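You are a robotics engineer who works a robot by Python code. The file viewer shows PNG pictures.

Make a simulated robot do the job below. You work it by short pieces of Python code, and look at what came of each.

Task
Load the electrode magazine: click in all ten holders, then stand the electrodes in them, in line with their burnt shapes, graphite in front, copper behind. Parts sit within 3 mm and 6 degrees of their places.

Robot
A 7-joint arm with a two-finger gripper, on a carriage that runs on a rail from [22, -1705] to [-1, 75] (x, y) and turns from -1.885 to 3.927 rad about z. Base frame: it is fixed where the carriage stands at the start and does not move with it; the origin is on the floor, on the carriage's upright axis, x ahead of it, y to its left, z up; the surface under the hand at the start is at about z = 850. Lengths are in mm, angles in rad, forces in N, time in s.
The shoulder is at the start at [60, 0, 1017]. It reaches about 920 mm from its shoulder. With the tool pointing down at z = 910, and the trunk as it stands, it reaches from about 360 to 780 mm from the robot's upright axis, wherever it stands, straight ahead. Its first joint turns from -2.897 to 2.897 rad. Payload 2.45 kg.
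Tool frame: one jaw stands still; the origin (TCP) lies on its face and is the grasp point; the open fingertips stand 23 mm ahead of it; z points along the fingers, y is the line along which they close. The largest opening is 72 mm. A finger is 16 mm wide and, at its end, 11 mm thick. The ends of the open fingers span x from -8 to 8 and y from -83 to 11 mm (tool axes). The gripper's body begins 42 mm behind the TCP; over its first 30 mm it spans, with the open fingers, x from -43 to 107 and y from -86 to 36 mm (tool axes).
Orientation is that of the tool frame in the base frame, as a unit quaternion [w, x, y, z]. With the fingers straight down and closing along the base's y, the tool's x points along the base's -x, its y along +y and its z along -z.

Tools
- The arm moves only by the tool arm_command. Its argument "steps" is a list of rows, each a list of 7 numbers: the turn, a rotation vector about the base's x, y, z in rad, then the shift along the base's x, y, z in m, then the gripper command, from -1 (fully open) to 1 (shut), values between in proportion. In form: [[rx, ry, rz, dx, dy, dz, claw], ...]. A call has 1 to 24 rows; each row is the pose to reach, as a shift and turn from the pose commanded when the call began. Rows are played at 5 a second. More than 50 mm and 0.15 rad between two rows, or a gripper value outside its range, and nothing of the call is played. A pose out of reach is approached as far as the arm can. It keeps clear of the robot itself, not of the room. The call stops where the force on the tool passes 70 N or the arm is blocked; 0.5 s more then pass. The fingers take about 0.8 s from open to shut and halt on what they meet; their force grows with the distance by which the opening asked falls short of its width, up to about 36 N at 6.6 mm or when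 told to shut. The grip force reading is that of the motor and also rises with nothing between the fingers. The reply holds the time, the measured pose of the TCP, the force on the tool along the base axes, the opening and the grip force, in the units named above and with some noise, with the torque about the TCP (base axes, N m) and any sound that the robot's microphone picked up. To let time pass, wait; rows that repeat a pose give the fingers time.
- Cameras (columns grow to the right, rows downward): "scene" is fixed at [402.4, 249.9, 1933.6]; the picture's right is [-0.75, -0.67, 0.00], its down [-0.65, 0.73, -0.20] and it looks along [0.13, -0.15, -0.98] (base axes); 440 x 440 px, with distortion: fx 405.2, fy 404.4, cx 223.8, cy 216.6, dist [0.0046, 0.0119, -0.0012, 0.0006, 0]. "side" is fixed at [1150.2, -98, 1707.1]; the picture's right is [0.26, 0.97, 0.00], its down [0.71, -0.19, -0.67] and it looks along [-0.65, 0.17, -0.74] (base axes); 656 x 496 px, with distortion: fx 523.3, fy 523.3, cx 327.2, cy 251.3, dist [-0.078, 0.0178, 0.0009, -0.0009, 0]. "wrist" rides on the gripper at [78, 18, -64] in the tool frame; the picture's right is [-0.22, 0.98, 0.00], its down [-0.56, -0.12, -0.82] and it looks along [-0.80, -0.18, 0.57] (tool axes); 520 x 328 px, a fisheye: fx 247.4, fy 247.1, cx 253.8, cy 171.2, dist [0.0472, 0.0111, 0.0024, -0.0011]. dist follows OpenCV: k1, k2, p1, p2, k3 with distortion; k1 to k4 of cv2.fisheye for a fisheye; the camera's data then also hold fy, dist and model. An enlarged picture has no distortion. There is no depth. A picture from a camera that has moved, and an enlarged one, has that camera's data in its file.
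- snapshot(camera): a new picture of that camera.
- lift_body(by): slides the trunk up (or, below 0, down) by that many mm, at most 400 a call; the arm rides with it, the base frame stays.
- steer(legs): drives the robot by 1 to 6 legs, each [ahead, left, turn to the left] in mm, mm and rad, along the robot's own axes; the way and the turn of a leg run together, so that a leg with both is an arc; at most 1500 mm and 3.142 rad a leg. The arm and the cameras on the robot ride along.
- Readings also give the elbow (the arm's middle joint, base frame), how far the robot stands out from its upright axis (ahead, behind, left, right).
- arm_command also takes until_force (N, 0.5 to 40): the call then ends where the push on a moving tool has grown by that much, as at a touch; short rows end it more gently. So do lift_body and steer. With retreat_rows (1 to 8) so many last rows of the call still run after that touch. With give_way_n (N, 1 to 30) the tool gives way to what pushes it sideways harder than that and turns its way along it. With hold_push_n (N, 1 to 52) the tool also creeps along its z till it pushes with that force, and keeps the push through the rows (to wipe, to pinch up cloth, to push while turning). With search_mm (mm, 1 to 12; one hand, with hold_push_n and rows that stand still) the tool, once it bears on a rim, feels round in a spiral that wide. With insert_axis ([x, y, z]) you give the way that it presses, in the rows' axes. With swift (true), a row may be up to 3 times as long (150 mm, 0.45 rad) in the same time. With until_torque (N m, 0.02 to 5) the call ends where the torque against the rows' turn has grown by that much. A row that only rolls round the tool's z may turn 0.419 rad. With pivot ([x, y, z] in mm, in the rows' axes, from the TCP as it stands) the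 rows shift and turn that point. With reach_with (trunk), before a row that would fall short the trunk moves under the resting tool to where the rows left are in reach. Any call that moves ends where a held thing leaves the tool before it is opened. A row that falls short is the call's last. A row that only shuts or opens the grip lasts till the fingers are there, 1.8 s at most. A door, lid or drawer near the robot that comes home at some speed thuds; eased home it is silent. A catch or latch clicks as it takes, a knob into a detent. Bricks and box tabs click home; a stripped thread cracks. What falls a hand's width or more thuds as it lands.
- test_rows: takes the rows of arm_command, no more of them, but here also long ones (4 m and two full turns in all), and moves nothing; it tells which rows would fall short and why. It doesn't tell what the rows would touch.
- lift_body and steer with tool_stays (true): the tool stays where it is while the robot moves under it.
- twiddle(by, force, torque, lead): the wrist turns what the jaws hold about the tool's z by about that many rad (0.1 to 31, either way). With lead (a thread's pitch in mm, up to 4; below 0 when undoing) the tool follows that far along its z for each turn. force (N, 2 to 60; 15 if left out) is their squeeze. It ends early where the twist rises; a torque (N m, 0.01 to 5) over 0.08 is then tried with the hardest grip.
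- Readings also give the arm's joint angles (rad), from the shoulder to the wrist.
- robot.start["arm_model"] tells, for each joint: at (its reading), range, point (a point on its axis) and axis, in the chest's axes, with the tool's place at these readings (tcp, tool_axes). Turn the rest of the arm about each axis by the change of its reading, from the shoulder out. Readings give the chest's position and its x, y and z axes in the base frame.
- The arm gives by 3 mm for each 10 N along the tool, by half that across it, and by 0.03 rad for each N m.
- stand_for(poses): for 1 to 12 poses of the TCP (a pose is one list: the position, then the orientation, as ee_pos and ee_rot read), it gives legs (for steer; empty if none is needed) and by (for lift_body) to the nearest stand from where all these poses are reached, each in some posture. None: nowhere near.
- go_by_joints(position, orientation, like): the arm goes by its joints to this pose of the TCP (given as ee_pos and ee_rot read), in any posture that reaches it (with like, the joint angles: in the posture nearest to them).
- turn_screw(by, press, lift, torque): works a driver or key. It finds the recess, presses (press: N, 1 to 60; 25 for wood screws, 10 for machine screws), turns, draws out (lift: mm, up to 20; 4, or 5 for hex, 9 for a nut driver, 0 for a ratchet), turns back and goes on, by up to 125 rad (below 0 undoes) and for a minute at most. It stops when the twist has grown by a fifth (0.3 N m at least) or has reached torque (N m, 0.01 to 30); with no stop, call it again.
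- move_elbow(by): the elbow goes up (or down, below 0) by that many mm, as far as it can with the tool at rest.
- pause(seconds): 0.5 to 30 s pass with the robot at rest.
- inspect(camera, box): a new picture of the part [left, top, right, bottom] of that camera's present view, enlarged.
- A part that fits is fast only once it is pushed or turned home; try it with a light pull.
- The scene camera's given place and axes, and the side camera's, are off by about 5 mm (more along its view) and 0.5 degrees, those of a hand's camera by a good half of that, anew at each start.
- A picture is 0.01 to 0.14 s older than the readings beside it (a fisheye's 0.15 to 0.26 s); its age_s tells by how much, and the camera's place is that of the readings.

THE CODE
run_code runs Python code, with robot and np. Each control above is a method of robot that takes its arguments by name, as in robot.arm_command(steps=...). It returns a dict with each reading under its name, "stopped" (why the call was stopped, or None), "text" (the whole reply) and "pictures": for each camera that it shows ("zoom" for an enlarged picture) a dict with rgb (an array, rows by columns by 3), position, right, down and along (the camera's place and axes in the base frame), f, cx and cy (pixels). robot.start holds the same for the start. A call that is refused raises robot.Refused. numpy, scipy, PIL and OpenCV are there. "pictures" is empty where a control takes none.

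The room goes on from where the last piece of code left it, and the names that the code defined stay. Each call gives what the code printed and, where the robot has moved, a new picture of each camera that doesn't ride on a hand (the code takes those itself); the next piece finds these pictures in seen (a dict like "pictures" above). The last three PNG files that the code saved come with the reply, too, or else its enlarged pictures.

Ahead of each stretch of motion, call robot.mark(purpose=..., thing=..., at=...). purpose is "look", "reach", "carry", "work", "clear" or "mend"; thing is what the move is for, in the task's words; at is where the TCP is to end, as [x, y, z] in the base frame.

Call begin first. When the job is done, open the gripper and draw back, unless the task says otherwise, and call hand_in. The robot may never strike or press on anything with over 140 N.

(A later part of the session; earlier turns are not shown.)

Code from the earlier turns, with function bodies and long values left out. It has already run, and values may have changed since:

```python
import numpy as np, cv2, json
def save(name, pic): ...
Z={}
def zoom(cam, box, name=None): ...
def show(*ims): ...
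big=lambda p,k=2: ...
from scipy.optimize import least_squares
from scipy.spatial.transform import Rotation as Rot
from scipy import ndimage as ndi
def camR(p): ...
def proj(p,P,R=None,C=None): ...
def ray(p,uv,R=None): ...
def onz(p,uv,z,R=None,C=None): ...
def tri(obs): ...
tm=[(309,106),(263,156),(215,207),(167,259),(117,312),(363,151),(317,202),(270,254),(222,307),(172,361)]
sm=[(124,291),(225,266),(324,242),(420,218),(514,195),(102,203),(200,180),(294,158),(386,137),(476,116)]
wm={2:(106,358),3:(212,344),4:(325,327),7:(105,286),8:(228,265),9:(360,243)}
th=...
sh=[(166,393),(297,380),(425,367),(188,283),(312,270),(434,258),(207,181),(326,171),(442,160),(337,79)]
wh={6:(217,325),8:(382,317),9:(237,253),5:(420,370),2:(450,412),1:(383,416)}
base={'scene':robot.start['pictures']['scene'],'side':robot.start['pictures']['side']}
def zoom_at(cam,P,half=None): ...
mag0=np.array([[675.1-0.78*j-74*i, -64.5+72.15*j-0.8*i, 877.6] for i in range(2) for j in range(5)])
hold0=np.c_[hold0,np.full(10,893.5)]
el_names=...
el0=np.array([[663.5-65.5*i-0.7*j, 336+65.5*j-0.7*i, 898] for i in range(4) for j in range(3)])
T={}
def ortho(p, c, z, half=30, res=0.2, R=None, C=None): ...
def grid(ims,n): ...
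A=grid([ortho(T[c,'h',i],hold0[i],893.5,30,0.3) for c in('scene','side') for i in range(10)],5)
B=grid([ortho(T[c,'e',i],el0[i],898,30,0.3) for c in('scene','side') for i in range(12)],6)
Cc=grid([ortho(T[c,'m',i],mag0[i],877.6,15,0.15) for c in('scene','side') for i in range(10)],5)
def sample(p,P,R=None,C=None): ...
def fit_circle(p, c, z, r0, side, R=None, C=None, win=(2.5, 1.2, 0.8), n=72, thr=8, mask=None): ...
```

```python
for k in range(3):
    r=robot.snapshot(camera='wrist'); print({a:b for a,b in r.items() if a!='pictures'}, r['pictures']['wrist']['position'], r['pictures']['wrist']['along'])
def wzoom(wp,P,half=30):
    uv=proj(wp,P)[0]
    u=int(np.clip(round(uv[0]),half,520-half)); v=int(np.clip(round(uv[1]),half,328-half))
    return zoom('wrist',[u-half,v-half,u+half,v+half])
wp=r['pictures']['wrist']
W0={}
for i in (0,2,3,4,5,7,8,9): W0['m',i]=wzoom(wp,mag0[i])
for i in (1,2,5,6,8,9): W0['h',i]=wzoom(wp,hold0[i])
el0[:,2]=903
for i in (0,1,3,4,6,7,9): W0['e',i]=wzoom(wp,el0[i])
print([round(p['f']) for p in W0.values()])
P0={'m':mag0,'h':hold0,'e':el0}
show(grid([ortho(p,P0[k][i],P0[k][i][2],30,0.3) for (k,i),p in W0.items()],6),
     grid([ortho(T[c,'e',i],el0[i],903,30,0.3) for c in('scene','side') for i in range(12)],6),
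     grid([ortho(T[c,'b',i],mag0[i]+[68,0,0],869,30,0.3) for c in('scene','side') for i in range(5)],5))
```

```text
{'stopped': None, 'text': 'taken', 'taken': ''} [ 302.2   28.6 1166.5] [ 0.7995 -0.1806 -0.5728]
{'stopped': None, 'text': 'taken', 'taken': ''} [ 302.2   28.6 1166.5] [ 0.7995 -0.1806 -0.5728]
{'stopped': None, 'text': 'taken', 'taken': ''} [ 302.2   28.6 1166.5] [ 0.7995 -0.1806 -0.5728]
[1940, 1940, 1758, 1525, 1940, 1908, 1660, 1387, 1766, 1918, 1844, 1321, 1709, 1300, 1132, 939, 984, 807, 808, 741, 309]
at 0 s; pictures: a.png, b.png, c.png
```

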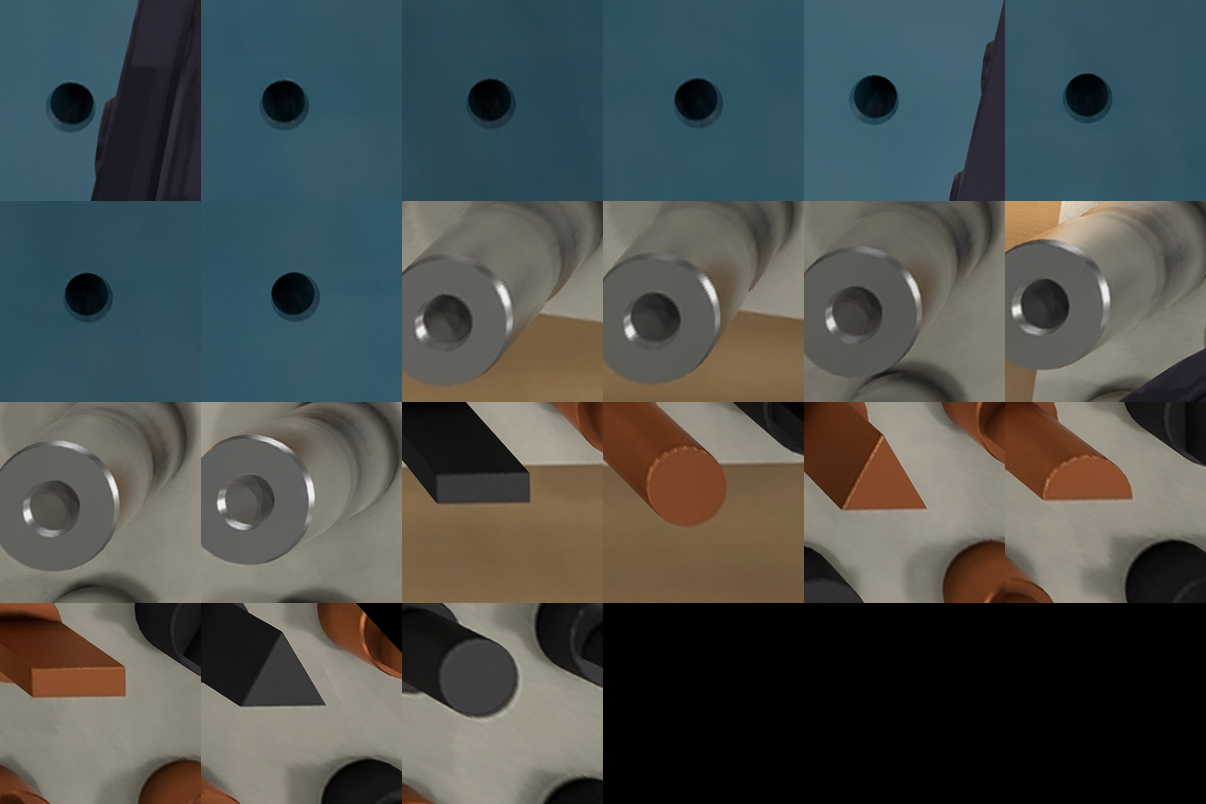

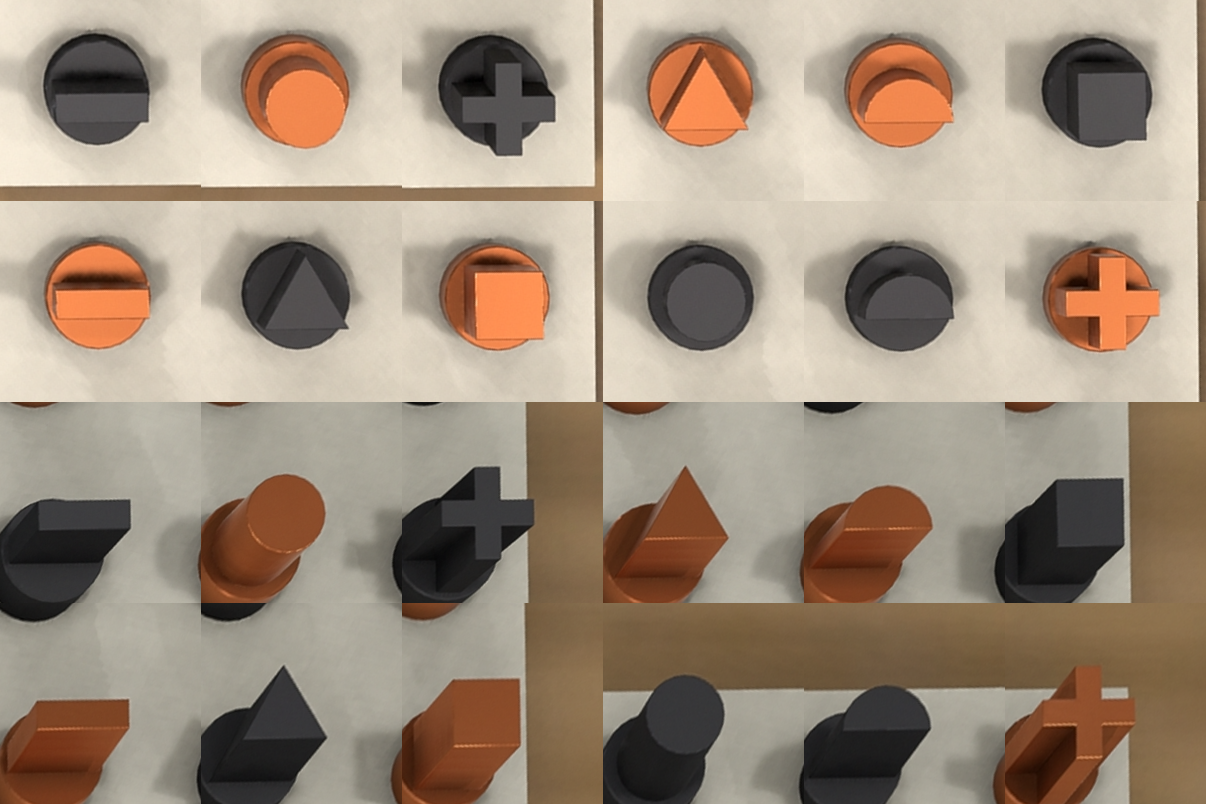

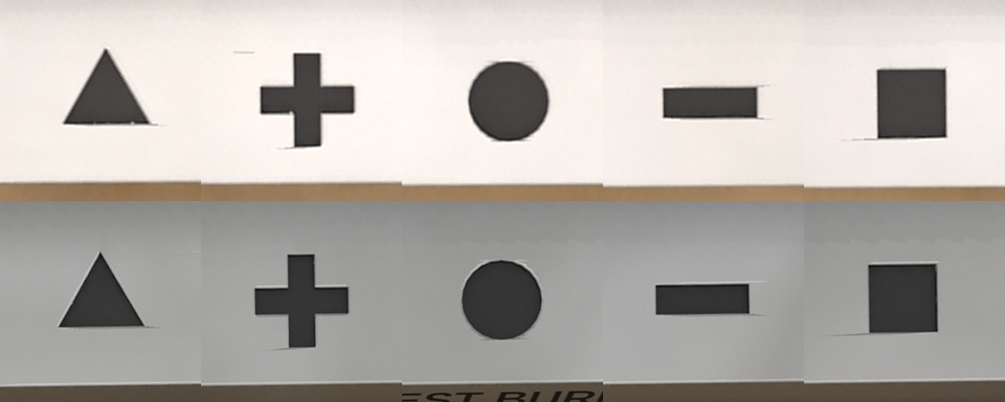

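```python
def poly(kind):
    if kind=='bar': return np.array([[-4.25,-13.9],[4.25,-13.9],[4.25,13.9],[-4.25,13.9]])
    if kind=='square': return np.array([[-10,-10],[10,-10],[10,10],[-10,10]],float)
    if kind=='tri':
        R_=14.6; return np.array([[-R_,0],[R_/2,-R_*.866],[R_/2,R_*.866]])
    if kind=='cross':
        a,b=3.75,13.8; return np.array([[-b,-a],[-a,-a],[-a,-b],[a,-b],[a,-a],[b,-a],[b,a],[a,a],[a,b],[-a,b],[-a,a],[-b,a]])
    if kind=='round':
        t=np.linspace(0,2*np.pi,48,endpoint=False); return 11.7*np.c_[np.cos(t),np.sin(t)]
def contour(kind):
    V=poly(kind); P=[];N=[]
    for a,b in zip(V,np.roll(V,-1,0)):
        L=np.linalg.norm(b-a); t=(b-a)/L; n=np.array([t[1],-t[0]])
        ss=[L/2] if kind=='round' else np.arange(1.2,L-1.19,1.0)
        for s in ss: P.append(a+t*s); N.append(n)
    return np.array(P),np.array(N)
def rot2(a): return np.array([[np.cos(a),-np.sin(a)],[np.sin(a),np.cos(a)]])
def fit_poly(p,c,z,kind,th=0.,R=None,C=None,win=(2.0,1.0,0.7),thr=6):
    P,N=contour(kind); q=np.r_[c[0],c[1],th,0.]
    for w in win:
        s=np.arange(-w-0.6,w+0.6,0.05)
        Pw=P@rot2(q[2]).T+q[:2]; Nw=N@rot2(q[2]).T
        pts=Pw[:,None]+Nw[:,None]*(s+q[3])[None,:,None]
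        v,ok=sample(p,np.c_[pts.reshape(-1,2),np.full(pts.size//2,z)],R,C)
        v=v.reshape(len(P),len(s),3); ok=ok.reshape(len(P),-1).all(1)
        g=np.linalg.norm(ndi.gaussian_filter1d(v,3,axis=1,order=1),axis=2)*20
        E=[];I=[]
        for k in range(len(P)):
            gg=g[k]; m=gg.max()
            if not ok[k]: continue
            idx=[j for j in range(2,len(s)-2) if gg[j]>=gg[j-1] and gg[j]>=gg[j+1] and gg[j]>max(thr,0.3*m)]
            if idx: E.append(pts[k,idx[0]]); I.append(k)
        E=np.array(E)
        f=lambda q: np.r_[(((E-q[:2])@rot2(q[2])-P[I])*N[I]).sum(1)-q[3],0.5*q[3],0.3*(q[2]-th)]
        q=least_squares(f,q,loss='cauchy',f_scale=0.15).x
    return np.r_[q[:2],z],q[2],q[3],(np.abs(f(q)[:-2])<0.3).sum()/len(P)
def coarse(p,c,z,PN,rng=14,R=None,C=None,th=0):
    P,N=PN; P=P@rot2(th).T; N=N@rot2(th).T
    res=0.3; half=rng+21
    o=ortho(p,c,z,half,res,R,C).astype(np.float32); n=o.shape[0]
    o=ndi.gaussian_filter(o,(1.2,1.2,0))
    gx=np.gradient(o,axis=0); gy=np.gradient(o,axis=1)
    m=int(rng/res); S=np.zeros((2*m+1,2*m+1)); c0=half/res
    for pp,nn in zip(P,N):
        i=int(round(c0+pp[0]/res)); j=int(round(c0+pp[1]/res))
        sl=(slice(i-m,i+m+1),slice(j-m,j+m+1))
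        gn=np.linalg.norm(gx[sl]*nn[0]+gy[sl]*nn[1],axis=2); gt=np.linalg.norm(gx[sl]*nn[1]-gy[sl]*nn[0],axis=2)
        S+=np.clip(gn-1.5*gt,0,5)
    i,j=np.unravel_index(S.argmax(),S.shape)
    return np.array([c[0]+(i-m)*res,c[1]+(j-m)*res,z])
def circPN(*rs):
    t=np.linspace(0,2*np.pi,48,endpoint=False); D=np.c_[np.cos(t),np.sin(t)]
    return np.vstack([D*r for r in rs]),np.vstack([D for r in rs])
def measure(p,k,i,P,R=None,C=None,rng=6,th=0):
    z=P[2]
    if k=='m':
        c=coarse(p,P,z,circPN(7.2),rng,R,C); a=fit_circle(p,c,z,7.22,+1,R,C,win=(1.6,1.0,0.7))
        return None if a is None else (a[0],a[2],a[1])
    if k in 'hH':
        c=coarse(p,P,z,circPN(8.2,18.2),rng,R,C); a=fit_circle(p,c,z,8.25,+1,R,C,win=(1.6,1.0,0.7))
        return None if a is None else (a[0],a[2],a[1])
    if k=='e':
        kind=el_names[i].split('_')[1]
        if kind=='half': return None
        c=coarse(p,P,z,contour(kind),rng,R,C,th); a=fit_poly(p,c,z,kind,th,R,C)
        return a[0],a[3],a[2],a[1]
OBS=[]  # (view, key, unit ray in camera axes)
VIEW={'scene':base['scene'],'side':base['side'],'w0':wp}
def addobs(view,key,p,X,R=None,C=None):
    R=camR(p) if R is None else R; C=np.array(p['position']) if C is None else C
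    d=R@(X-C); OBS.append((view,key,d/np.linalg.norm(d)))
for (cam,k,i),p in T.items():
    if k=='b': continue
    a=measure(p,k,i,P0[k][i],rng=10)
    if a is None: continue
    if k=='e': print(cam,el_names[i],a[0].round(1),round(a[1],2),round(a[2],2),round(np.degrees(a[3]),1))
    if a[1]>0.6: addobs(cam,(k,i),p,a[0])
for (k,i),p in W0.items():
    a=measure(p,k,i,P0[k][i],rng=20)
    if a is None: continue
    print(k,i,a[0].round(1),np.round(a[1:],2))
    if a[1]>0.5: addobs('w0',(k,i),p,a[0])
```

```text
scene g_bar [665.7 336.6 903. ] 0.95 -0.01 0.7
scene c_round [665.4 402.7 903. ] 0.79 -0.18 -11.8
scene g_cross [664.8 468.9 903. ] 0.99 0.14 0.5
scene c_tri [599.3 335.8 903. ] 0.99 -0.08 0.7
scene g_square [598.5 468.3 903. ] 0.89 0.12 1.0
scene c_bar [533.2 335.2 903. ] 0.97 -0.11 0.5
scene g_tri [532.7 401.5 903. ] 0.96 -0.07 0.7
scene c_square [532.3 467.8 903. ] 0.86 -0.08 0.4
scene g_round [467.1 334.7 903. ] 1.0 -0.05 -4.7
scene c_cross [466.2 467.1 903. ] 0.9 0.08 0.4
side g_bar [667.2 331.4 903. ] 0.8 0.13 0.9
side c_round [665.8 397.  903. ] 0.85 -0.12 -0.0
side g_cross [665.2 462.6 903. ] 0.99 0.13 0.9
side c_tri [601.2 330.1 903. ] 0.94 -0.09 1.0
side g_square [599.6 461.8 903. ] 1.0 0.09 1.2
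side c_bar [535.5 329.4 903. ] 0.92 -0.15 0.9
side g_tri [535.  395.1 903. ] 0.91 0.03 1.1
side c_square [533.6 461.1 903. ] 0.86 -0.17 0.9
side g_round [470.3 328.4 903. ] 0.94 -0.11 0.3
side c_cross [467.8 460.  903. ] 0.93 -0.09 0.9
m 0 [677.2 -73.5 877.6] [0.9  7.44]
m 2 [675.1  74.6 877.6] [0.92 7.43]
m 3 [673.8 148.5 877.6] [0.9  7.43]
m 4 [672.9 222.6 877.6] [0.93 7.42]
m 5 [601.  -74.4 877.6] [0.94 7.42]
m 7 [599.   73.6 877.6] [0.93 7.42]
m 8 [597.7 147.5 877.6] [0.93 7.41]
m 9 [596.7 221.4 877.6] [0.93 7.42]
h 1 [ 659.3 -309.9  893.5] [0.81 8.58]
h 2 [ 669.  -241.9  893.5] [0.88 8.59]
h 5 [ 601.2 -232.   893.5] [0.9  8.59]
h 6 [ 513.6 -357.7  893.5] [0.92 8.56]
h 8 [ 533.2 -222.   893.5] [0.86 8.57]
h 9 [ 455.5 -279.9  893.5] [0.75 8.58]
e 0 [659.4 330.3 903. ] [0.86 0.05 0.02]
Traceback (most recent call last):
  File "code9", line 80, in <module>
    a=measure(p,k,i,P0[k][i],rng=20)
  File "code9", line 66, in measure
    c=coarse(p,P,z,contour(kind),rng,R,C,th); a=fit_poly(p,c,z,kind,th,R,C)
                                                ~~~~~~~~^^^^^^^^^^^^^^^^^^^
  File "code9", line 36, in fit_poly
    q=least_squares(f,q,loss='cauchy',f_scale=0.15).x
      ~~~~~~~~~~~~~^^^^^^^^^^^^^^^^^^^^^^^^^^^^^^^^
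  File "code9", line 35, in <lambda>
    f=lambda q: np.r_[(((E-q[:2])@rot2(q[2])-P[I])*N[I]).sum(1)-q[3],0.5*q[3],0.3*(q[2]-th)]
                         ~^~~~~~
ValueError: operands could not be broadcast together with shapes (0,) (2,)
at 0 s; pictures: none, as the robot has not moved
```

```python
_measure=measure
def measure(*a,**k):
    try: return _measure(*a,**k)
    except Exception as e: return None
for (k,i),p in W0.items():
    if k!='e' or i==0: continue
    a=measure(p,k,i,P0[k][i]+[0,0,8],rng=12)
    if a is None: continue
    print(k,i,a[0].round(1),np.round(a[1:],2))
    if a[1]>0.5: addobs('w0',(k,i),p,a[0])
def quat2R(q): return Rot.from_quat([q[1],q[2],q[3],q[0]]).as_matrix()
# wrist views: given camera pose + tool pose; the mount correction is in camera axes
def cam_corr(p,d):
    R=Rot.from_rotvec(d[3:]).as_matrix()@camR(p)
    return R, np.array(p['position'])+camR(p).T@d[:3]
EXTRA=[]
def BA(verbose=True,sw=(0.35,0.0012)):
    global SOL,CORR,PTS,VC
    views=sorted({o[0] for o in OBS if o[0] not in('scene','side')})
    keys=sorted({o[1] for o in OBS})
    free=[k for k in keys if k[0] not in 'mH']
    def unpack(x):
        c={'scene':x[0:6],'side':x[6:12],'wrist':x[12:18]}
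        mx,my,mth,pj,pi_,zm,zh,ze,zH=x[18:27]
        pts={}
        for i in range(10):
            q=rot2(mth)@np.array([(0.5-i//5)*pi_,(i%5-2)*pj])+[mx,my]
            pts['m',i]=np.r_[q,zm]; pts['H',i]=np.r_[q,zH]
        for n,k in enumerate(free): pts[k]=np.r_[x[27+2*n:29+2*n], zh if k[0]=='h' else ze]
        o=27+2*len(free)
        vc={v:x[o+6*n:o+6*n+6] for n,v in enumerate(views)}
        return c,pts,vc
    def res(x,detail=False):
        c,pts,vc=unpack(x); out=[]
        RC={v:cam_corr(VIEW[v],c[v] if v in c else c['wrist']+vc[v]) for v in ['scene','side']+views}
        for v,k,d in OBS:
            R,C=RC[v]; q=R@(pts[k]-C); L=np.linalg.norm(q)
            e=np.cross(q,d)/(0.15 if v in c else 0.12)
            n=np.linalg.norm(e); out.append(e*np.sqrt(2*(np.sqrt(1+n*n)-1))/max(n,1e-9) if not detail else e*0.15)
        if detail: return np.array(out)
        pr=[c['scene']/[4,4,7,.007,.007,.007],c['side']/[4,4,7,.007,.007,.007],c['wrist']/[2.2,2.2,3.5,.004,.004,.004]]
        pr+=[vc[v]/np.r_[[sw[0]]*3,[sw[1]]*3] for v in views]
        pr.append([(x[26]-x[23]-26)/5])
        for fn in EXTRA: pr.append(np.atleast_1d(fn(c,pts,vc,x)))
        return np.concatenate(out+pr)
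    x0=np.r_[np.zeros(18),636,79.5,0.01,72,74,880,897,905,906,np.concatenate([P0[k[0]][k[1]][:2] for k in free]),np.zeros(6*len(views))]
    s=least_squares(res,x0,x_scale='jac'); SOL=s.x
    CORR,PTS,VC=unpack(s.x)
    sd=np.sqrt(np.diag(np.linalg.pinv(s.jac.T@s.jac)))
    if verbose:
        np.set_printoptions(suppress=True,linewidth=160)
        for n,k in enumerate(CORR): print(k,CORR[k][:3].round(2),np.degrees(CORR[k][3:]).round(2),'+-',sd[6*n:6*n+3].round(2),np.degrees(sd[6*n+3:6*n+6]).round(2))
        print('mag x,y,th,pitch y,pitch x,zm,zh,ze,zH',s.x[18:27].round(3),sd[18:27].round(2))
        D=np.linalg.norm(res(s.x,True),axis=1)
        for v in ['scene','side']+views: 
            dd=[d for d,o in zip(D,OBS) if o[0]==v]
            print(v,len(dd),np.round([np.median(dd),max(dd)],2), (VC[v][:3].round(2),np.degrees(VC[v][3:]).round(2)) if v in VC else '')
BA()
for k in sorted(PTS): 
    if k[0]!='H': print(k,PTS[k].round(1))
```

```text
e 1 [651.6 408.  911. ] [ 0.23 -0.09 -0.  ]
e 3 [593.2 343.5 911. ] [ 0.3  -1.94 -0.15]
e 6 [526.9 321.1 911. ] [ 0.52 -0.92  0.01]
e 7 [535.4 407.9 911. ] [ 0.36 -2.52 -0.01]
e 9 [462.5 338.7 911. ] [  0.58 -11.68  -1.55]
scene [ 2.4  -0.55  2.79] [-0.13 -0.3   0.35] +- [2.31 2.23 4.6 ] [0.08 0.09 0.15]
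side [-3.26 -5.08  0.41] [-0.04  0.09 -0.07] +- [2.57 2.67 5.04] [0.05 0.11 0.12]
wrist [1.67 0.2  4.11] [-0.01 -0.07 -0.03] +- [1.84 2.07 2.42] [0.08 0.14 0.11]
mag x,y,th,pitch y,pitch x,zm,zh,ze,zH [631.112  74.264   0.014  71.859  73.883 883.766 901.68  903.777 909.766] [2.43 1.89 0.   0.4  0.42 2.93 2.86 2.86 5.79]
scene 30 [0.08 0.18] 
side 30 [0.06 0.25] 
w0 17 [ 0.09 16.22] (array([0.04, 0.01, 0.04]), array([-0.  , -0.01, -0.  ]))
('e', 0) [659.7 329.  903.8]
('e', 1) [658.9 394.7 903.8]
('e', 2) [658.1 460.5 903.8]
('e', 3) [593.7 327.8 903.8]
('e', 5) [592.2 459.6 903.8]
('e', 6) [528.1 326.9 903.8]
('e', 7) [527.1 392.9 903.8]
('e', 8) [526.2 458.8 903.8]
('e', 9) [462.2 326.2 903.8]
('e', 11) [460.4 457.8 903.8]
('h', 0) [ 639.7 -360.1  901.7]
('h', 1) [ 649.2 -295.   901.7]
('h', 2) [ 658.6 -229.8  901.7]
('h', 3) [ 574.6 -350.7  901.7]
('h', 4) [ 584.  -285.5  901.7]
('h', 5) [ 593.4 -220.3  901.7]
('h', 6) [ 509.3 -341.2  901.7]
('h', 7) [ 518.8 -276.   901.7]
('h', 8) [ 528.2 -210.9  901.7]
('h', 9) [ 453.6 -266.6  901.7]
('m', 0) [670.  -68.9 883.8]
('m', 1) [669.    2.9 883.8]
('m', 2) [668.1  74.8 883.8]
('m', 3) [667.1 146.6 883.8]
('m', 4) [666.1 218.5 883.8]
('m', 5) [596.1 -69.9 883.8]
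('m', 6) [595.1   1.9 883.8]
('m', 7) [594.2  73.8 883.8]
('m', 8) [593.2 145.6 883.8]
('m', 9) [592.2 217.5 883.8]
at 0 s; pictures: none, as the robot has not moved
```

```python
OBS[:]=[o for o in OBS if not(o[0]=='w0' and o[1][0]=='e')]
BA(False)
R,C=cam_corr(wp,CORR['wrist'])
for (k,i),p in W0.items():
    if k!='e' or (k,i) not in PTS: continue
    a=measure(p,k,i,PTS[k,i],R,C,rng=3)
    print(k,i,(a[0]-PTS[k,i]).round(2),np.round(a[1:],2))
    if a[1]>0.6: addobs('w0',(k,i),p,a[0],R,C)
BA()
pf=zoom('side',[215,130,324,212],'s_fing')
pw=zoom('wrist',[230,85,320,175],'w_fix')
pw2=zoom('wrist',[70,120,160,210],'w_mov')
tcp=np.array([382.0,12.2,1103.0]); Rt=quat2R([0,0,1,0])
def draw(p,Ps,R=None,C=None,col=(255,0,0),im=None,closed=True,k=1):
    im=(cv2.resize(p['rgb'],None,fx=k,fy=k,interpolation=cv2.INTER_CUBIC) if im is None else im).copy()
    for P in Ps:
        uv=(proj(p,P,R,C)+0.5)*k-0.5
        cv2.polylines(im,[np.round(uv*16).astype(np.int32)],closed,col,1,cv2.LINE_AA,4)
    return im
def fingers(tcp,Rt,op):
    out=[]
    for y0,y1 in((0,11),(-op,-op-11)):
        for z in (23,):
            out.append(np.array([[-8,y0,z],[8,y0,z],[8,y1,z],[-8,y1,z]])@Rt.T+tcp)
        out.append(np.array([[-8,y0,23],[8,y0,23],[8,y0,0],[-8,y0,0]])@Rt.T+tcp)
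    return out
F=fingers(tcp,Rt,72)
show(draw(pf,F,*cam_corr(pf,CORR['side']),k=2),draw(pw,F,*cam_corr(pw,CORR['wrist']),k=2),draw(pw2,F,*cam_corr(pw,CORR['wrist']),k=2))
```

```text
e 0 [ 0.28 -0.    0.  ] [0.88 0.05 0.02]
Traceback (most recent call last):
  File "code11", line 8, in <module>
    print(k,i,(a[0]-PTS[k,i]).round(2),np.round(a[1:],2))
               ~^^^
TypeError: 'NoneType' object is not subscriptable
at 0 s; pictures: none, as the robot has not moved
```

```python
OBS[:]=[o for o in OBS if not(o[0]=='w0' and o[1][0]=='e')]
for (k,i),p in W0.items():
    if k!='e' or (k,i) not in PTS: continue
    a=measure(p,k,i,PTS[k,i],R,C,rng=3)
    if a is None: print(k,i,None); continue
    print(k,i,(a[0]-PTS[k,i]).round(2),np.round(a[1:],2))
    if a[1]>0.6: addobs('w0',(k,i),p,a[0],R,C)
BA()
pf=zoom('side',[215,130,324,212],'s_fing')
pw=zoom('wrist',[230,85,320,175],'w_fix')
pw2=zoom('wrist',[70,120,160,210],'w_mov')
tcp=np.array([382.0,12.2,1103.0]); Rt=quat2R([0,0,1,0])
def draw(p,Ps,R=None,C=None,col=(255,0,0),im=None,closed=True,k=1):
    im=(cv2.resize(p['rgb'],None,fx=k,fy=k,interpolation=cv2.INTER_CUBIC) if im is None else im).copy()
    for P in Ps:
        uv=(proj(p,P,R,C)+0.5)*k-0.5
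        cv2.polylines(im,[np.round(uv*16).astype(np.int32)],closed,col,1,cv2.LINE_AA,4)
    return im
def fingers(tcp,Rt,op):
    out=[]
    for y0,y1 in((0,11),(-op,-op-11)):
        for z in (23,):
            out.append(np.array([[-8,y0,z],[8,y0,z],[8,y1,z],[-8,y1,z]])@Rt.T+tcp)
        out.append(np.array([[-8,y0,23],[8,y0,23],[8,y0,0],[-8,y0,0]])@Rt.T+tcp)
    return out
F=fingers(tcp,Rt,72)
def gam(im,g=0.6): return (255*(im/255.)**g).astype(np.uint8)
show(gam(draw(pf,F,*cam_corr(pf,CORR['side']),k=2)),gam(draw(pw,F,*cam_corr(pw,CORR['wrist']),k=2)),gam(draw(pw2,F,*cam_corr(pw,CORR['wrist']),k=2)))
```

```text
e 0 [ 0.28 -0.    0.  ] [0.88 0.05 0.02]
e 1 None
e 3 [0.65 0.52 0.  ] [ 0.94 -0.07  0.02]
e 6 [0.58 0.18 0.  ] [ 0.86 -0.04  0.01]
e 7 [0.26 0.22 0.  ] [1.   0.09 0.02]
e 9 None
scene [ 2.12 -0.03 -0.77] [-0.15 -0.3   0.36] +- [2.26 2.21 4.6 ] [0.07 0.08 0.15]
side [-2.95 -4.1  -3.87] [-0.02  0.12 -0.07] +- [2.57 2.67 5.04] [0.05 0.11 0.12]
wrist [ 1.39 -0.36  3.94] [-0.08 -0.03 -0.02] +- [1.84 2.07 2.42] [0.08 0.14 0.11]
mag x,y,th,pitch y,pitch x,zm,zh,ze,zH [631.998  74.141   0.014  72.26   74.274 881.351 899.399 901.313 907.351] [2.42 1.88 0.   0.4  0.42 2.92 2.85 2.85 5.79]
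scene 30 [0.06 0.16] 
side 30 [0.06 0.29] 
w0 18 [0.06 0.25] (array([ 0.04, -0.01,  0.04]), array([-0.01, -0.  , -0.  ]))
at 0 s; pictures: a.png, b.png, c.png
```

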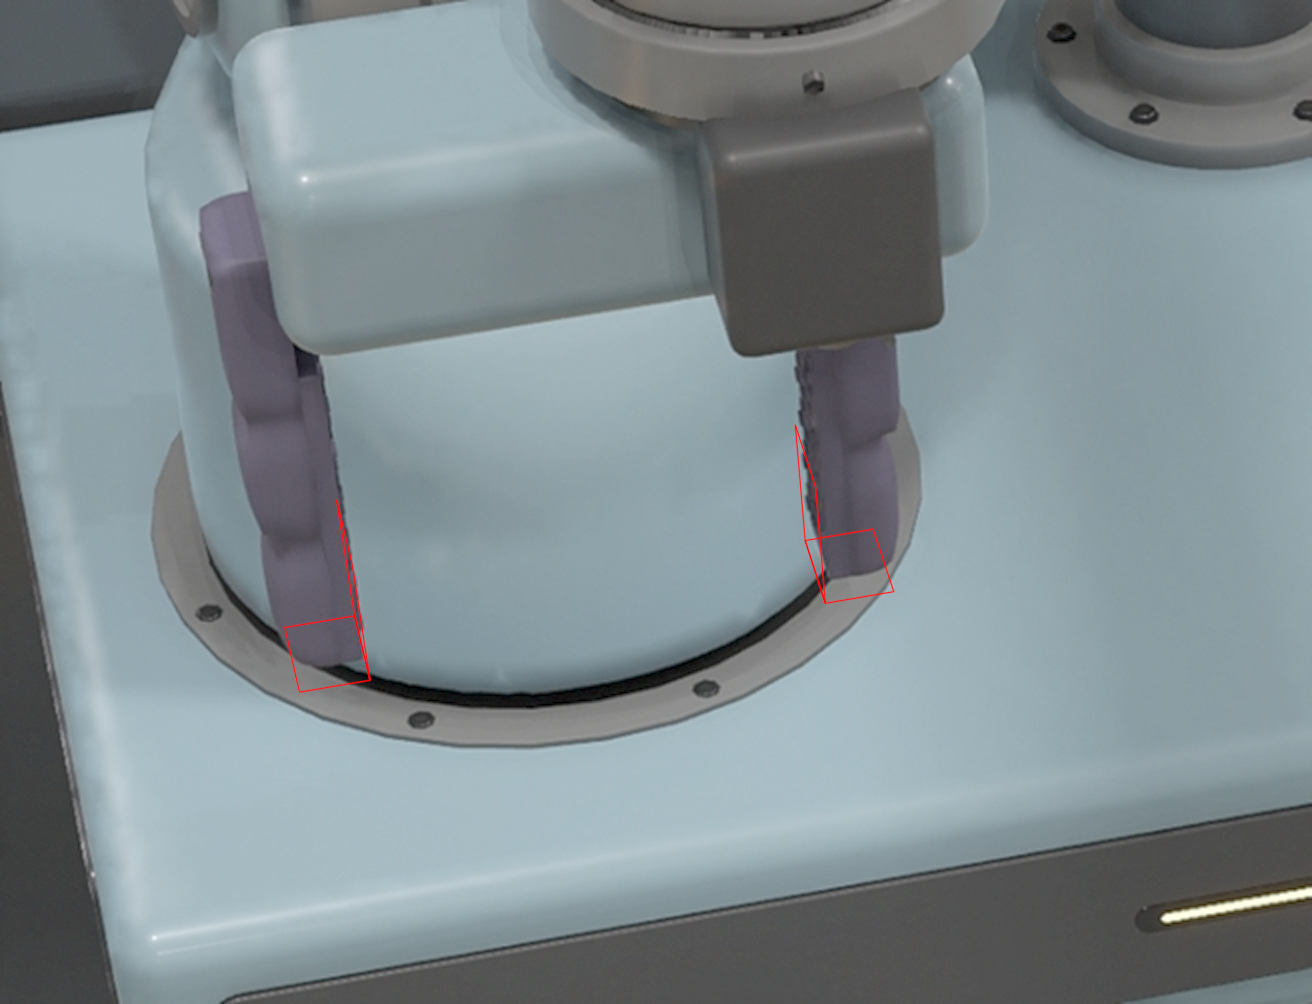

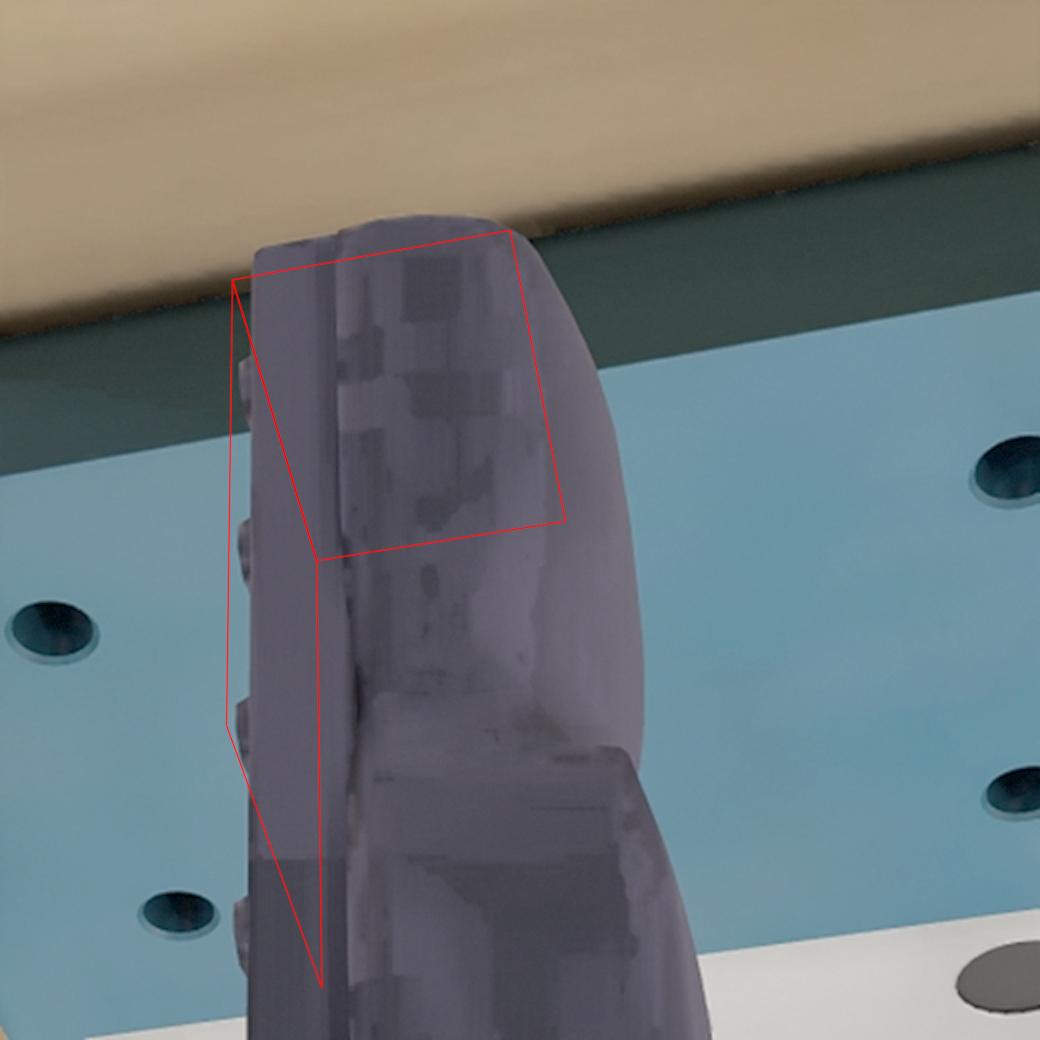

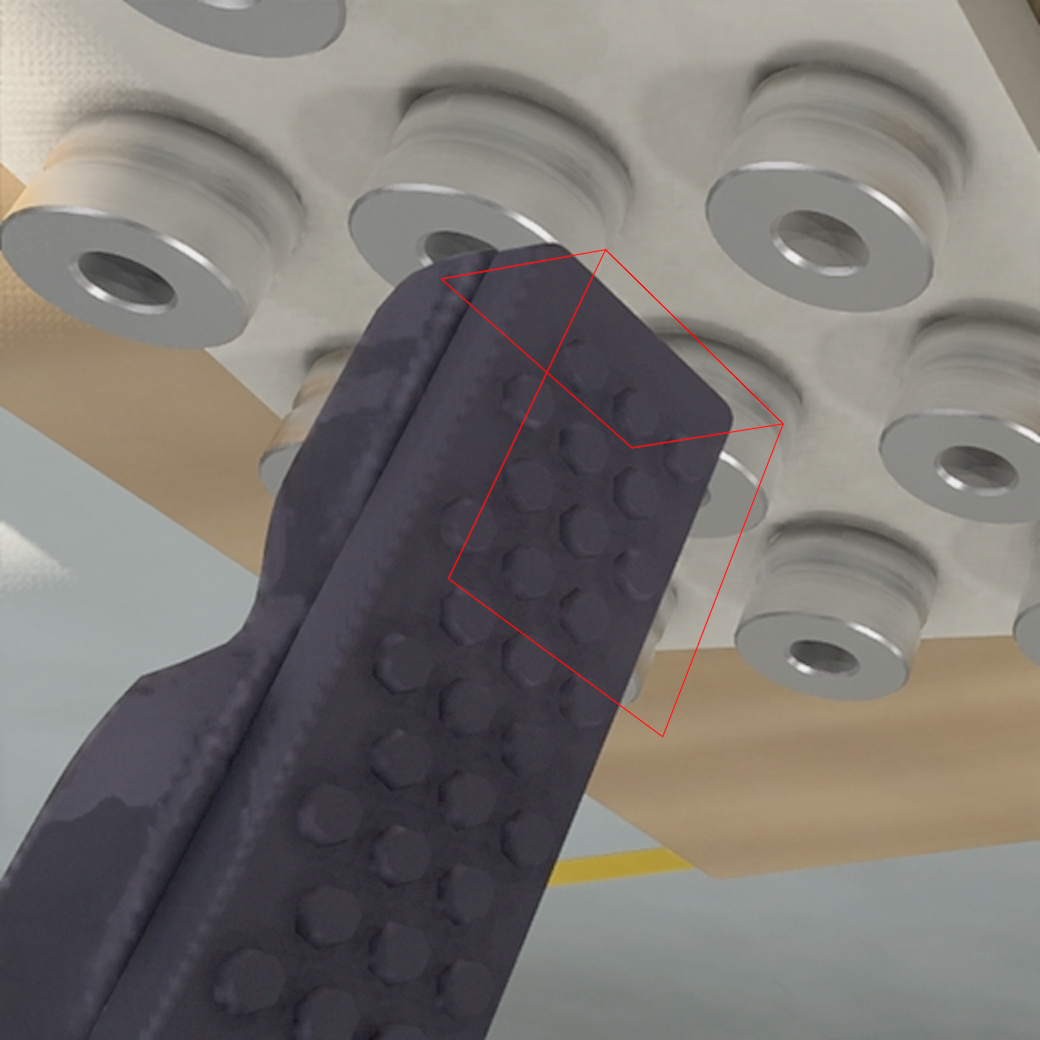

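```python
tcp0=np.array([382.4,12.1,1102.9])
FO=[(pf,'side',(829,578),(-8,0.5,23),0.7),(pf,'side',(364,659),(-8,-72.5,23),0.7),
    (pw,'wrist',(253,248),(8,0.5,23),0.5),(pw2,'wrist',(562,241),(8,-72.5,23),0.7),(pw2,'wrist',(738,414),(-8,-72.5,23),0.5)]
FD=[]
for p,cam,uv,Pt,s in FO:
    d=camR(p)@ray(p,(np.array(uv)+0.5)/2-0.5)[0]; FD.append((p,cam,d,tcp0+Rt@np.array(Pt),s))
def fing_res(c,pts,vc,x):
    out=[]
    for p,cam,d,P,s in FD:
        R,C=cam_corr(p,c[cam]); out.append(np.cross(R@(P-C),d)/s)
    return np.concatenate(out)
EXTRA[:]=[fing_res]
BA()
print(fing_res(CORR,PTS,VC,SOL).reshape(-1,3).round(1))
R,C=cam_corr(wp,CORR['wrist']); print('cam in tool',Rt.T@(C-tcp0))
F=fingers(tcp0,Rt,72)
# tray / table heights
def tri2(obs):
    A=np.zeros((3,3));b=np.zeros(3); L=[]
    for p,cam,uv in obs:
        R,C=cam_corr(p,CORR[cam]); d=ray(p,uv,R)[0]; M=np.eye(3)-np.outer(d,d); A+=M; b+=M@C; L.append((C,d))
    X=np.linalg.solve(A,b); return X.round(1),np.round([np.linalg.norm(np.cross(X-C,d)) for C,d in L],1)
for a,b in zip([(407,41),(28,332),(476,836),(863,518)],[(111,478),(496,438),(513,53),(192,81)]):
    print(tri2([(Z['t_hold'],'scene',np.array(a)/2-.25),(Z['s_hold'],'side',b)]))
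for a,b in zip([(370,23),(24,393),(503,851),(846,457)],[(254,458),(576,375),(352,58),(68,116)]):
    print(tri2([(Z['t_el'],'scene',np.array(a)/2-.25),(Z['s_el'],'side',b)]))
print('table corners')
for a,b in zip([(8,301),(136,428),(401,117)],[(646,358),(526,201),(59,295)]):
    print(tri2([(base['scene'],'scene',a),(base['side'],'side',b)]))
show(gam(draw(pw,F,*cam_corr(pw,CORR['wrist']),k=1)),gam(draw(pw2,F,*cam_corr(pw,CORR['wrist']),k=1)))
```

```text
scene [ 0.86 -1.95  3.29] [-0.17 -0.28  0.4 ] +- [1.62 1.46 3.74] [0.07 0.08 0.15]
side [-2.49 -0.69 -2.91] [-0.01  0.15 -0.03] +- [2.11 1.21 4.22] [0.05 0.11 0.11]
wrist [ 1.22 -0.1   8.13] [-0.08 -0.07  0.01] +- [0.43 0.36 0.66] [0.08 0.13 0.1 ]
mag x,y,th,pitch y,pitch x,zm,zh,ze,zH [634.861  73.403   0.014  72.136  74.145 879.658 897.672 899.577 905.658] [1.24 0.85 0.   0.31 0.33 1.04 0.98 0.98 5.11]
scene 30 [0.06 0.15] 
side 30 [0.06 0.3 ] 
w0 18 [0.06 0.25] (array([ 0.06, -0.03,  0.04]), array([-0.01, -0.  , -0.  ]))
[[ 0.5  0.2  0.1]
 [-0.2 -0.4 -0.1]
 [-0.1  0.5  0.1]
 [-0.3  0.3 -0.1]
 [ 0.3 -0.7  0.1]]
cam in tool [ 73.49071897  16.23878467 -58.85946281]
(array([ 669.8, -398.4,  871.1]), array([0.4, 0.4]))
(array([ 698.4, -203.9,  871.6]), array([0.9, 0.9]))
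(array([ 440.7, -166.4,  870.4]), array([0.8, 0.8]))
(array([ 412.3, -361.8,  871.2]), array([0.1, 0.1]))
(array([695.1, 297.7, 870. ]), array([0.1, 0.1]))
(array([691.5, 493.4, 870.9]), array([0., 0.]))
(array([432.1, 490.1, 870.4]), array([0.4, 0.4]))
(array([434.7, 293.9, 871.4]), array([0.3, 0.3]))
table corners
(array([814. , 624.1, 844.8]), array([0.2, 0.2]))
(array([350.5, 617.5, 847.3]), array([0.3, 0.3]))
(array([ 367.1, -480.2,  850.3]), array([1., 1.]))
at 0 s; pictures: a.png, b.png
```

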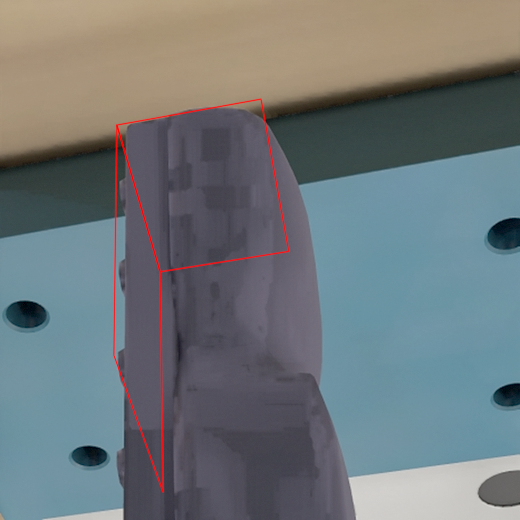

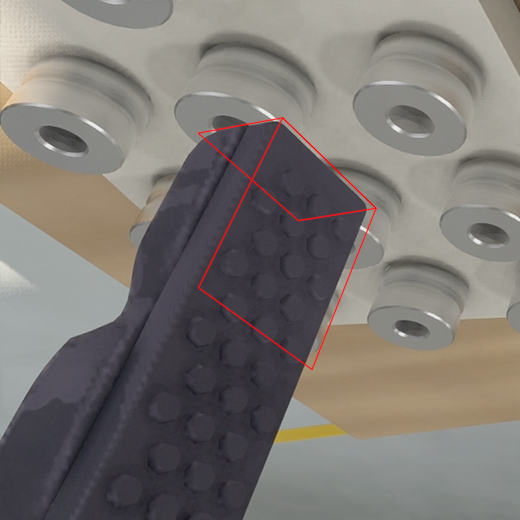

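```python
for k in sorted(PTS): 
    if k[0]!='H': print(k,PTS[k].round(1))
q=[0,0,1,0]
def tr(P,yaw=0):
    d=(np.array(P)-tcp0)/1000
    return robot.test_rows(steps=[[0,0,yaw,*d,-1]])['text']
for P in ([641,-343,897],[641,-343,970],[661,473,903],[661,473,990],[595,473,990],[661,405,990],[455,-248,897],[673,237,935]):
    print(P,tr(P))
r=robot.stand_for(poses=[[641,-343,897]+q,[641,-343,970]+q,[661,473,903]+q,[661,473,990]+q,[455,-248,897]+q]); print(r)
```

```text
('e', 0) [663.4 329.1 899.6]
('e', 1) [662.4 395.1 899.6]
('e', 2) [661.5 461.1 899.6]
('e', 3) [597.1 327.9 899.6]
('e', 5) [595.4 460.2 899.6]
('e', 6) [531.1 327.  899.6]
('e', 7) [530.1 393.2 899.6]
('e', 8) [529.2 459.3 899.6]
('e', 9) [465.1 326.1 899.6]
('e', 11) [463.1 458.2 899.6]
('h', 0) [ 643.8 -362.7  897.7]
('h', 1) [ 653.3 -297.3  897.7]
('h', 2) [ 662.7 -231.8  897.7]
('h', 3) [ 578.5 -353.3  897.7]
('h', 4) [ 587.9 -287.8  897.7]
('h', 5) [ 597.2 -222.4  897.7]
('h', 6) [ 512.9 -343.8  897.7]
('h', 7) [ 522.4 -278.4  897.7]
('h', 8) [ 531.8 -212.9  897.7]
('h', 9) [ 456.9 -269.   897.7]
('m', 0) [674.  -70.3 879.7]
('m', 1) [673.    1.8 879.7]
('m', 2) [671.9  73.9 879.7]
('m', 3) [670.9 146.1 879.7]
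('m', 4) [669.9 218.2 879.7]
('m', 5) [599.9 -71.4 879.7]
('m', 6) [598.8   0.7 879.7]
('m', 7) [597.8  72.9 879.7]
('m', 8) [596.8 145.  879.7]
('m', 9) [595.7 217.1 879.7]
[641, -343, 897] every row is in reach
[641, -343, 970] every row is in reach
[661, 473, 903] would fall short: row 1 (row 1: the arm is stretched; short by 38.0 mm and 0.0 rad; no clear posture reaches the last pose from here; it does with the tool turned by [0.367, -0.367, 0.0] rad about the base axes; with reach_with the robot looks for a place from which the rows are in reach)
[661, 473, 990] would fall short: row 1 (row 1: the arm is stretched; short by 52.0 mm and 0.0 rad; no clear posture reaches the last pose from here; with reach_with the robot looks for a place from which the rows are in reach)
[595, 473, 990] every row is in reach
[661, 405, 990] would fall short: row 1 (row 1: the arm is stretched; short by 7.0 mm and 0.0 rad; the last pose is in reach with the trunk moved by 50.0 mm; with reach_with the robot looks for a place from which the rows are in reach)
[455, -248, 897] every row is in reach
[673, 237, 935] every row is in reach
{'stopped': None, 'text': 'legs: None\nby: None', 'legs': None, 'by': None, 'pictures': {}}
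at 0 s; pictures: scene, side
```

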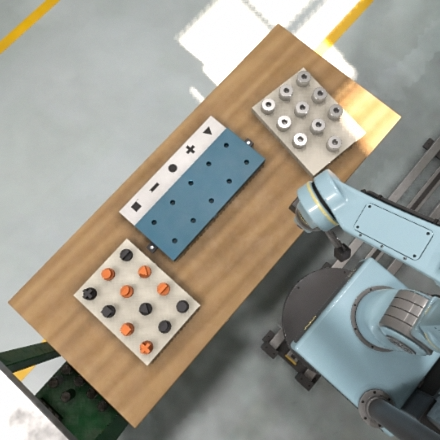

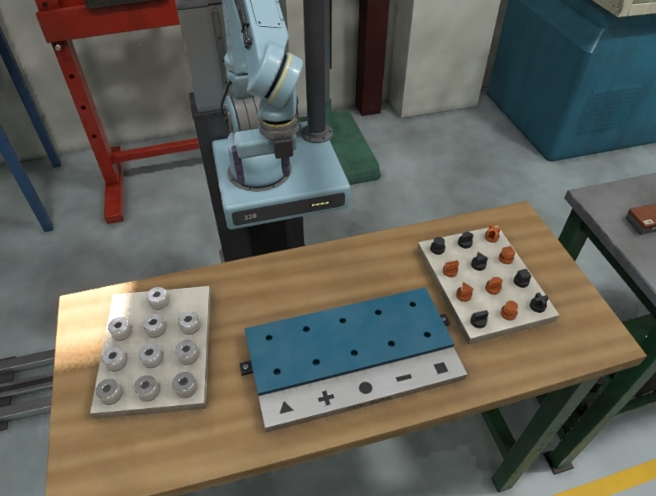

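```python
for ps in ([[661,475,903]+q,[661,475,975]+q,[674,-56,935]+q,[674,-56,1000]+q,[463,472,903]+q],[[661,475,903]+q],[[661,475,903]+q,[661,475,950]+q],[[661,475,903]+q,[661,475,950]+q,[644,-343,897]+q,[644,-343,965]+q]):
    print(robot.stand_for(poses=ps)['text'])
import inspect as _i
print([a for a in dir(robot) if not a.startswith('_')])
```

```text
legs: None
by: None
legs: None
by: None
legs: None
by: None
legs: None
by: None
['Refused', 'start']
at 0 s; pictures: scene, side
```

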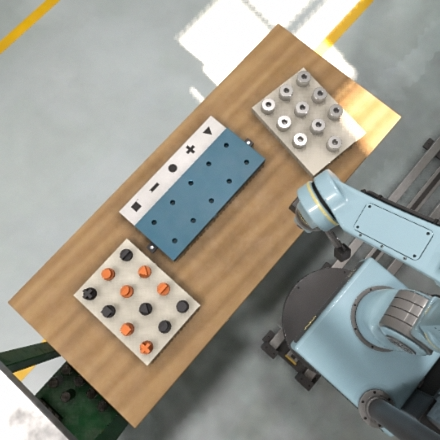

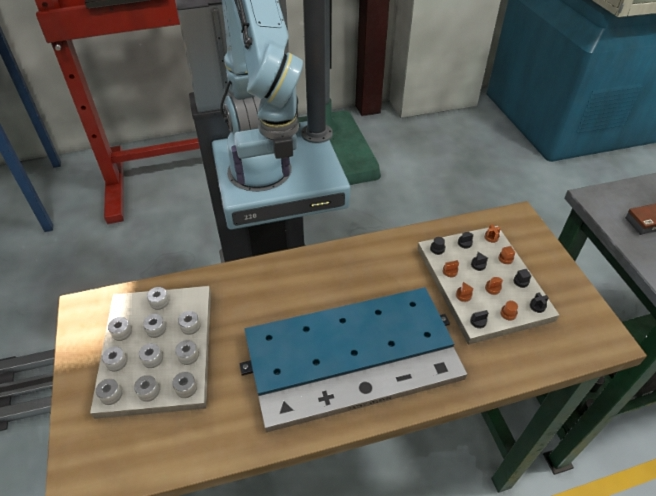

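```python
import time
RD=quat2R([0,0,1,0])
def Rz(a): return Rot.from_rotvec([0,0,a]).as_matrix()
S={'pos':tcp0.copy(),'R':RD.copy(),'claw':-1.0}
LOG=[]
def claw_of(op): return float(np.clip(1-2*op/72.,-1,1))
def rounded(W,rad):
    W=[np.array(w,float) for w in W]; out=[W[0]]
    rad=[rad]*(len(W)-2) if np.isscalar(rad) else rad
    for a,b,c,r in zip(W,W[1:],W[2:],rad):
        r1,r2=(r,r) if np.isscalar(r) else r
        la,lc=np.linalg.norm(a-b),np.linalg.norm(c-b)
        if la<1e-6 or lc<1e-6: continue
        p0=b+(a-b)/la*min(r1,np.linalg.norm(out[-1]-b)); p2=b+(c-b)/lc*min(r2,lc*(1 if c is W[-1] else .5))
        for t in np.linspace(0,1,16): out.append((1-t)**2*p0+2*t*(1-t)*b+t*t*p2)
    out.append(W[-1]); return np.array(out)
def timed(Pl,vmax=44,acc=14,nmin=1):
    s=np.r_[0,np.cumsum(np.linalg.norm(np.diff(Pl,axis=0),axis=1))]; L=s[-1]
    for n in range(nmin,80):
        k=np.arange(n); v=np.minimum(vmax,np.minimum(acc*(k+0.8),acc*0.8*(n-k-0.4)))
        if v.sum()>=L: break
    u=np.cumsum(v)/v.sum()
    return np.stack([np.interp(u*L,s,Pl[:,j]) for j in range(3)],1),u
def report(r,tag=''):
    LOG.append((tag,{k:v for k,v in r.items() if k!='pictures'}))
    known=('time','ee_pos','ee_rot','ft_force','ft_torque','opening','gripper_force','joint angles','elbow','trunk travel','robot x','stands out','chest')
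    ex=[l for l in r['text'].split('\n') if not l.startswith(known)]
    e=Rot.from_matrix(quat2R(r['ee_rot'])@S['R'].T).as_rotvec()
    print(f"[{tag}] t={r['time']} pos={np.round(r['ee_pos'],1)} d={np.round(np.array(r['ee_pos'])-S['pos'],1)} e={np.round(e,3)} F={r['ft_force']} M={r['ft_torque']} op={r['opening']} g={r['gripper_force']}",' | '.join(ex))
def play(P,Rs=None,claws=None,tag='',**kw):
    n=len(P)
    Rs=[S['R']]*n if Rs is None else Rs
    claws=[S['claw']]*n if claws is None else claws
    rows=[[*map(float,Rot.from_matrix(R_@S['R'].T).as_rotvec()),*map(float,(np.array(p)-S['pos'])/1000),float(c)] for p,R_,c in zip(P,Rs,claws)]
    r=robot.arm_command(steps=rows,**kw)
    S['claw']=claws[-1]; S['R']=Rs[-1]; S['pos']=np.array(P[-1],float)
    report(r,tag); S['last']=r
    return r
def sstep(u,a,b): 
    t=np.clip((u-a)/(b-a),0,1); return t*t*(3-2*t)
def plan(W,yaw=None,op=None,rad=35,vmax=44,acc=14,turn=(0,0.85),cl=(0.1,0.7),nmin=1):
    R1=S['R'] if yaw is None else Rz(yaw)@RD
    rv=Rot.from_matrix(R1@S['R'].T).as_rotvec()
    Pl=rounded([S['pos']]+list(W),rad)
    while True:
        P,u=timed(Pl,vmax,acc,nmin); tt=np.arange(1,len(P)+1)/len(P)
        f=sstep(tt,*turn)
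        if np.linalg.norm(rv)*np.diff(np.r_[0,f]).max()<0.145: break
        nmin=len(P)+1
    Rs=[Rot.from_rotvec(rv*a).as_matrix()@S['R'] for a in f]
    c1=S['claw'] if op is None else claw_of(op)
    return list(P),Rs,list(S['claw']+(c1-S['claw'])*sstep(u,*cl))
def go(W,tag='',kw={},**k):
    P,Rs,cl=plan(W,**k)
    assert len(P)<=24,len(P)
    return play(P,Rs,cl,tag,**kw)
h=PTS['h',2]
tgt=np.array([h[0],h[1]+24,945])
robot.mark(purpose='reach',thing='holder',at=[float(h[0]),float(h[1]+19),899.])
r=go([[h[0]-25,h[1]+45,1000],tgt],op=48,rad=120,tag='hover h2')
print(r['text'])
wp=robot.snapshot(camera='wrist')['pictures']['wrist']; print({a:b for a,b in wp.items() if a!='rgb'})
show(cv2.resize(wp['rgb'],None,fx=2,fy=2,interpolation=cv2.INTER_CUBIC))
```

```text
[hover h2] t=3.1 pos=[ 662.  -206.8  945.3] d=[-0.7  1.   0.3] e=[ 0.     0.002 -0.002] F=[-0.6, 0.0, -0.4] M=[0.02, -0.01, -0.02] op=48.6 g=0.0 joints allow a turn about the tool's z of: [5.236, -2.618]
time: 3.1
ee_pos: [662.0, -206.8, 945.3]
ee_rot: [-0.001, 0.001, 1.0, 0.0]
ft_force: [-0.6, 0.0, -0.4]
ft_torque: [0.02, -0.01, -0.02]
opening: 48.6
gripper_force: 0.0
joint angles: [0.257, 0.873, -0.147, 1.208, -0.223, 1.262, -0.763]
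elbow: [382.3, -92.4, 1249.3]
joints allow a turn about the tool's z of: [5.236, -2.618]
trunk travel left (down, up): [-500.0, 90.0]
robot x, y, heading: [-1.7, -2.5, 0.0]
stands out: [726.0, 228.0, 286.0, 1917.0]
chest position: [-0.8, 0.4, 1016.9]
chest axes: [[1.0, 0.0, 0.0001], [0.0, 1.0, 0.0], [-0.0001, 0.0, 1.0]]
{'position': array([ 582.9, -189.8, 1008.2]), 'right': array([0.2197, 0.9756, 0.0006]), 'down': array([ 0.5612, -0.1268,  0.8179]), 'along': array([ 0.798 , -0.1793, -0.5753]), 'f': 247.4, 'cx': 253.8, 'cy': 171.2, 'fy': 247.1, 'dist': array([ 0.0472,  0.0111,  0.0024, -0.0011]), 'model': 'fisheye', 'age_s': 0.217}
at 3 s; pictures: scene, side, a.png
```

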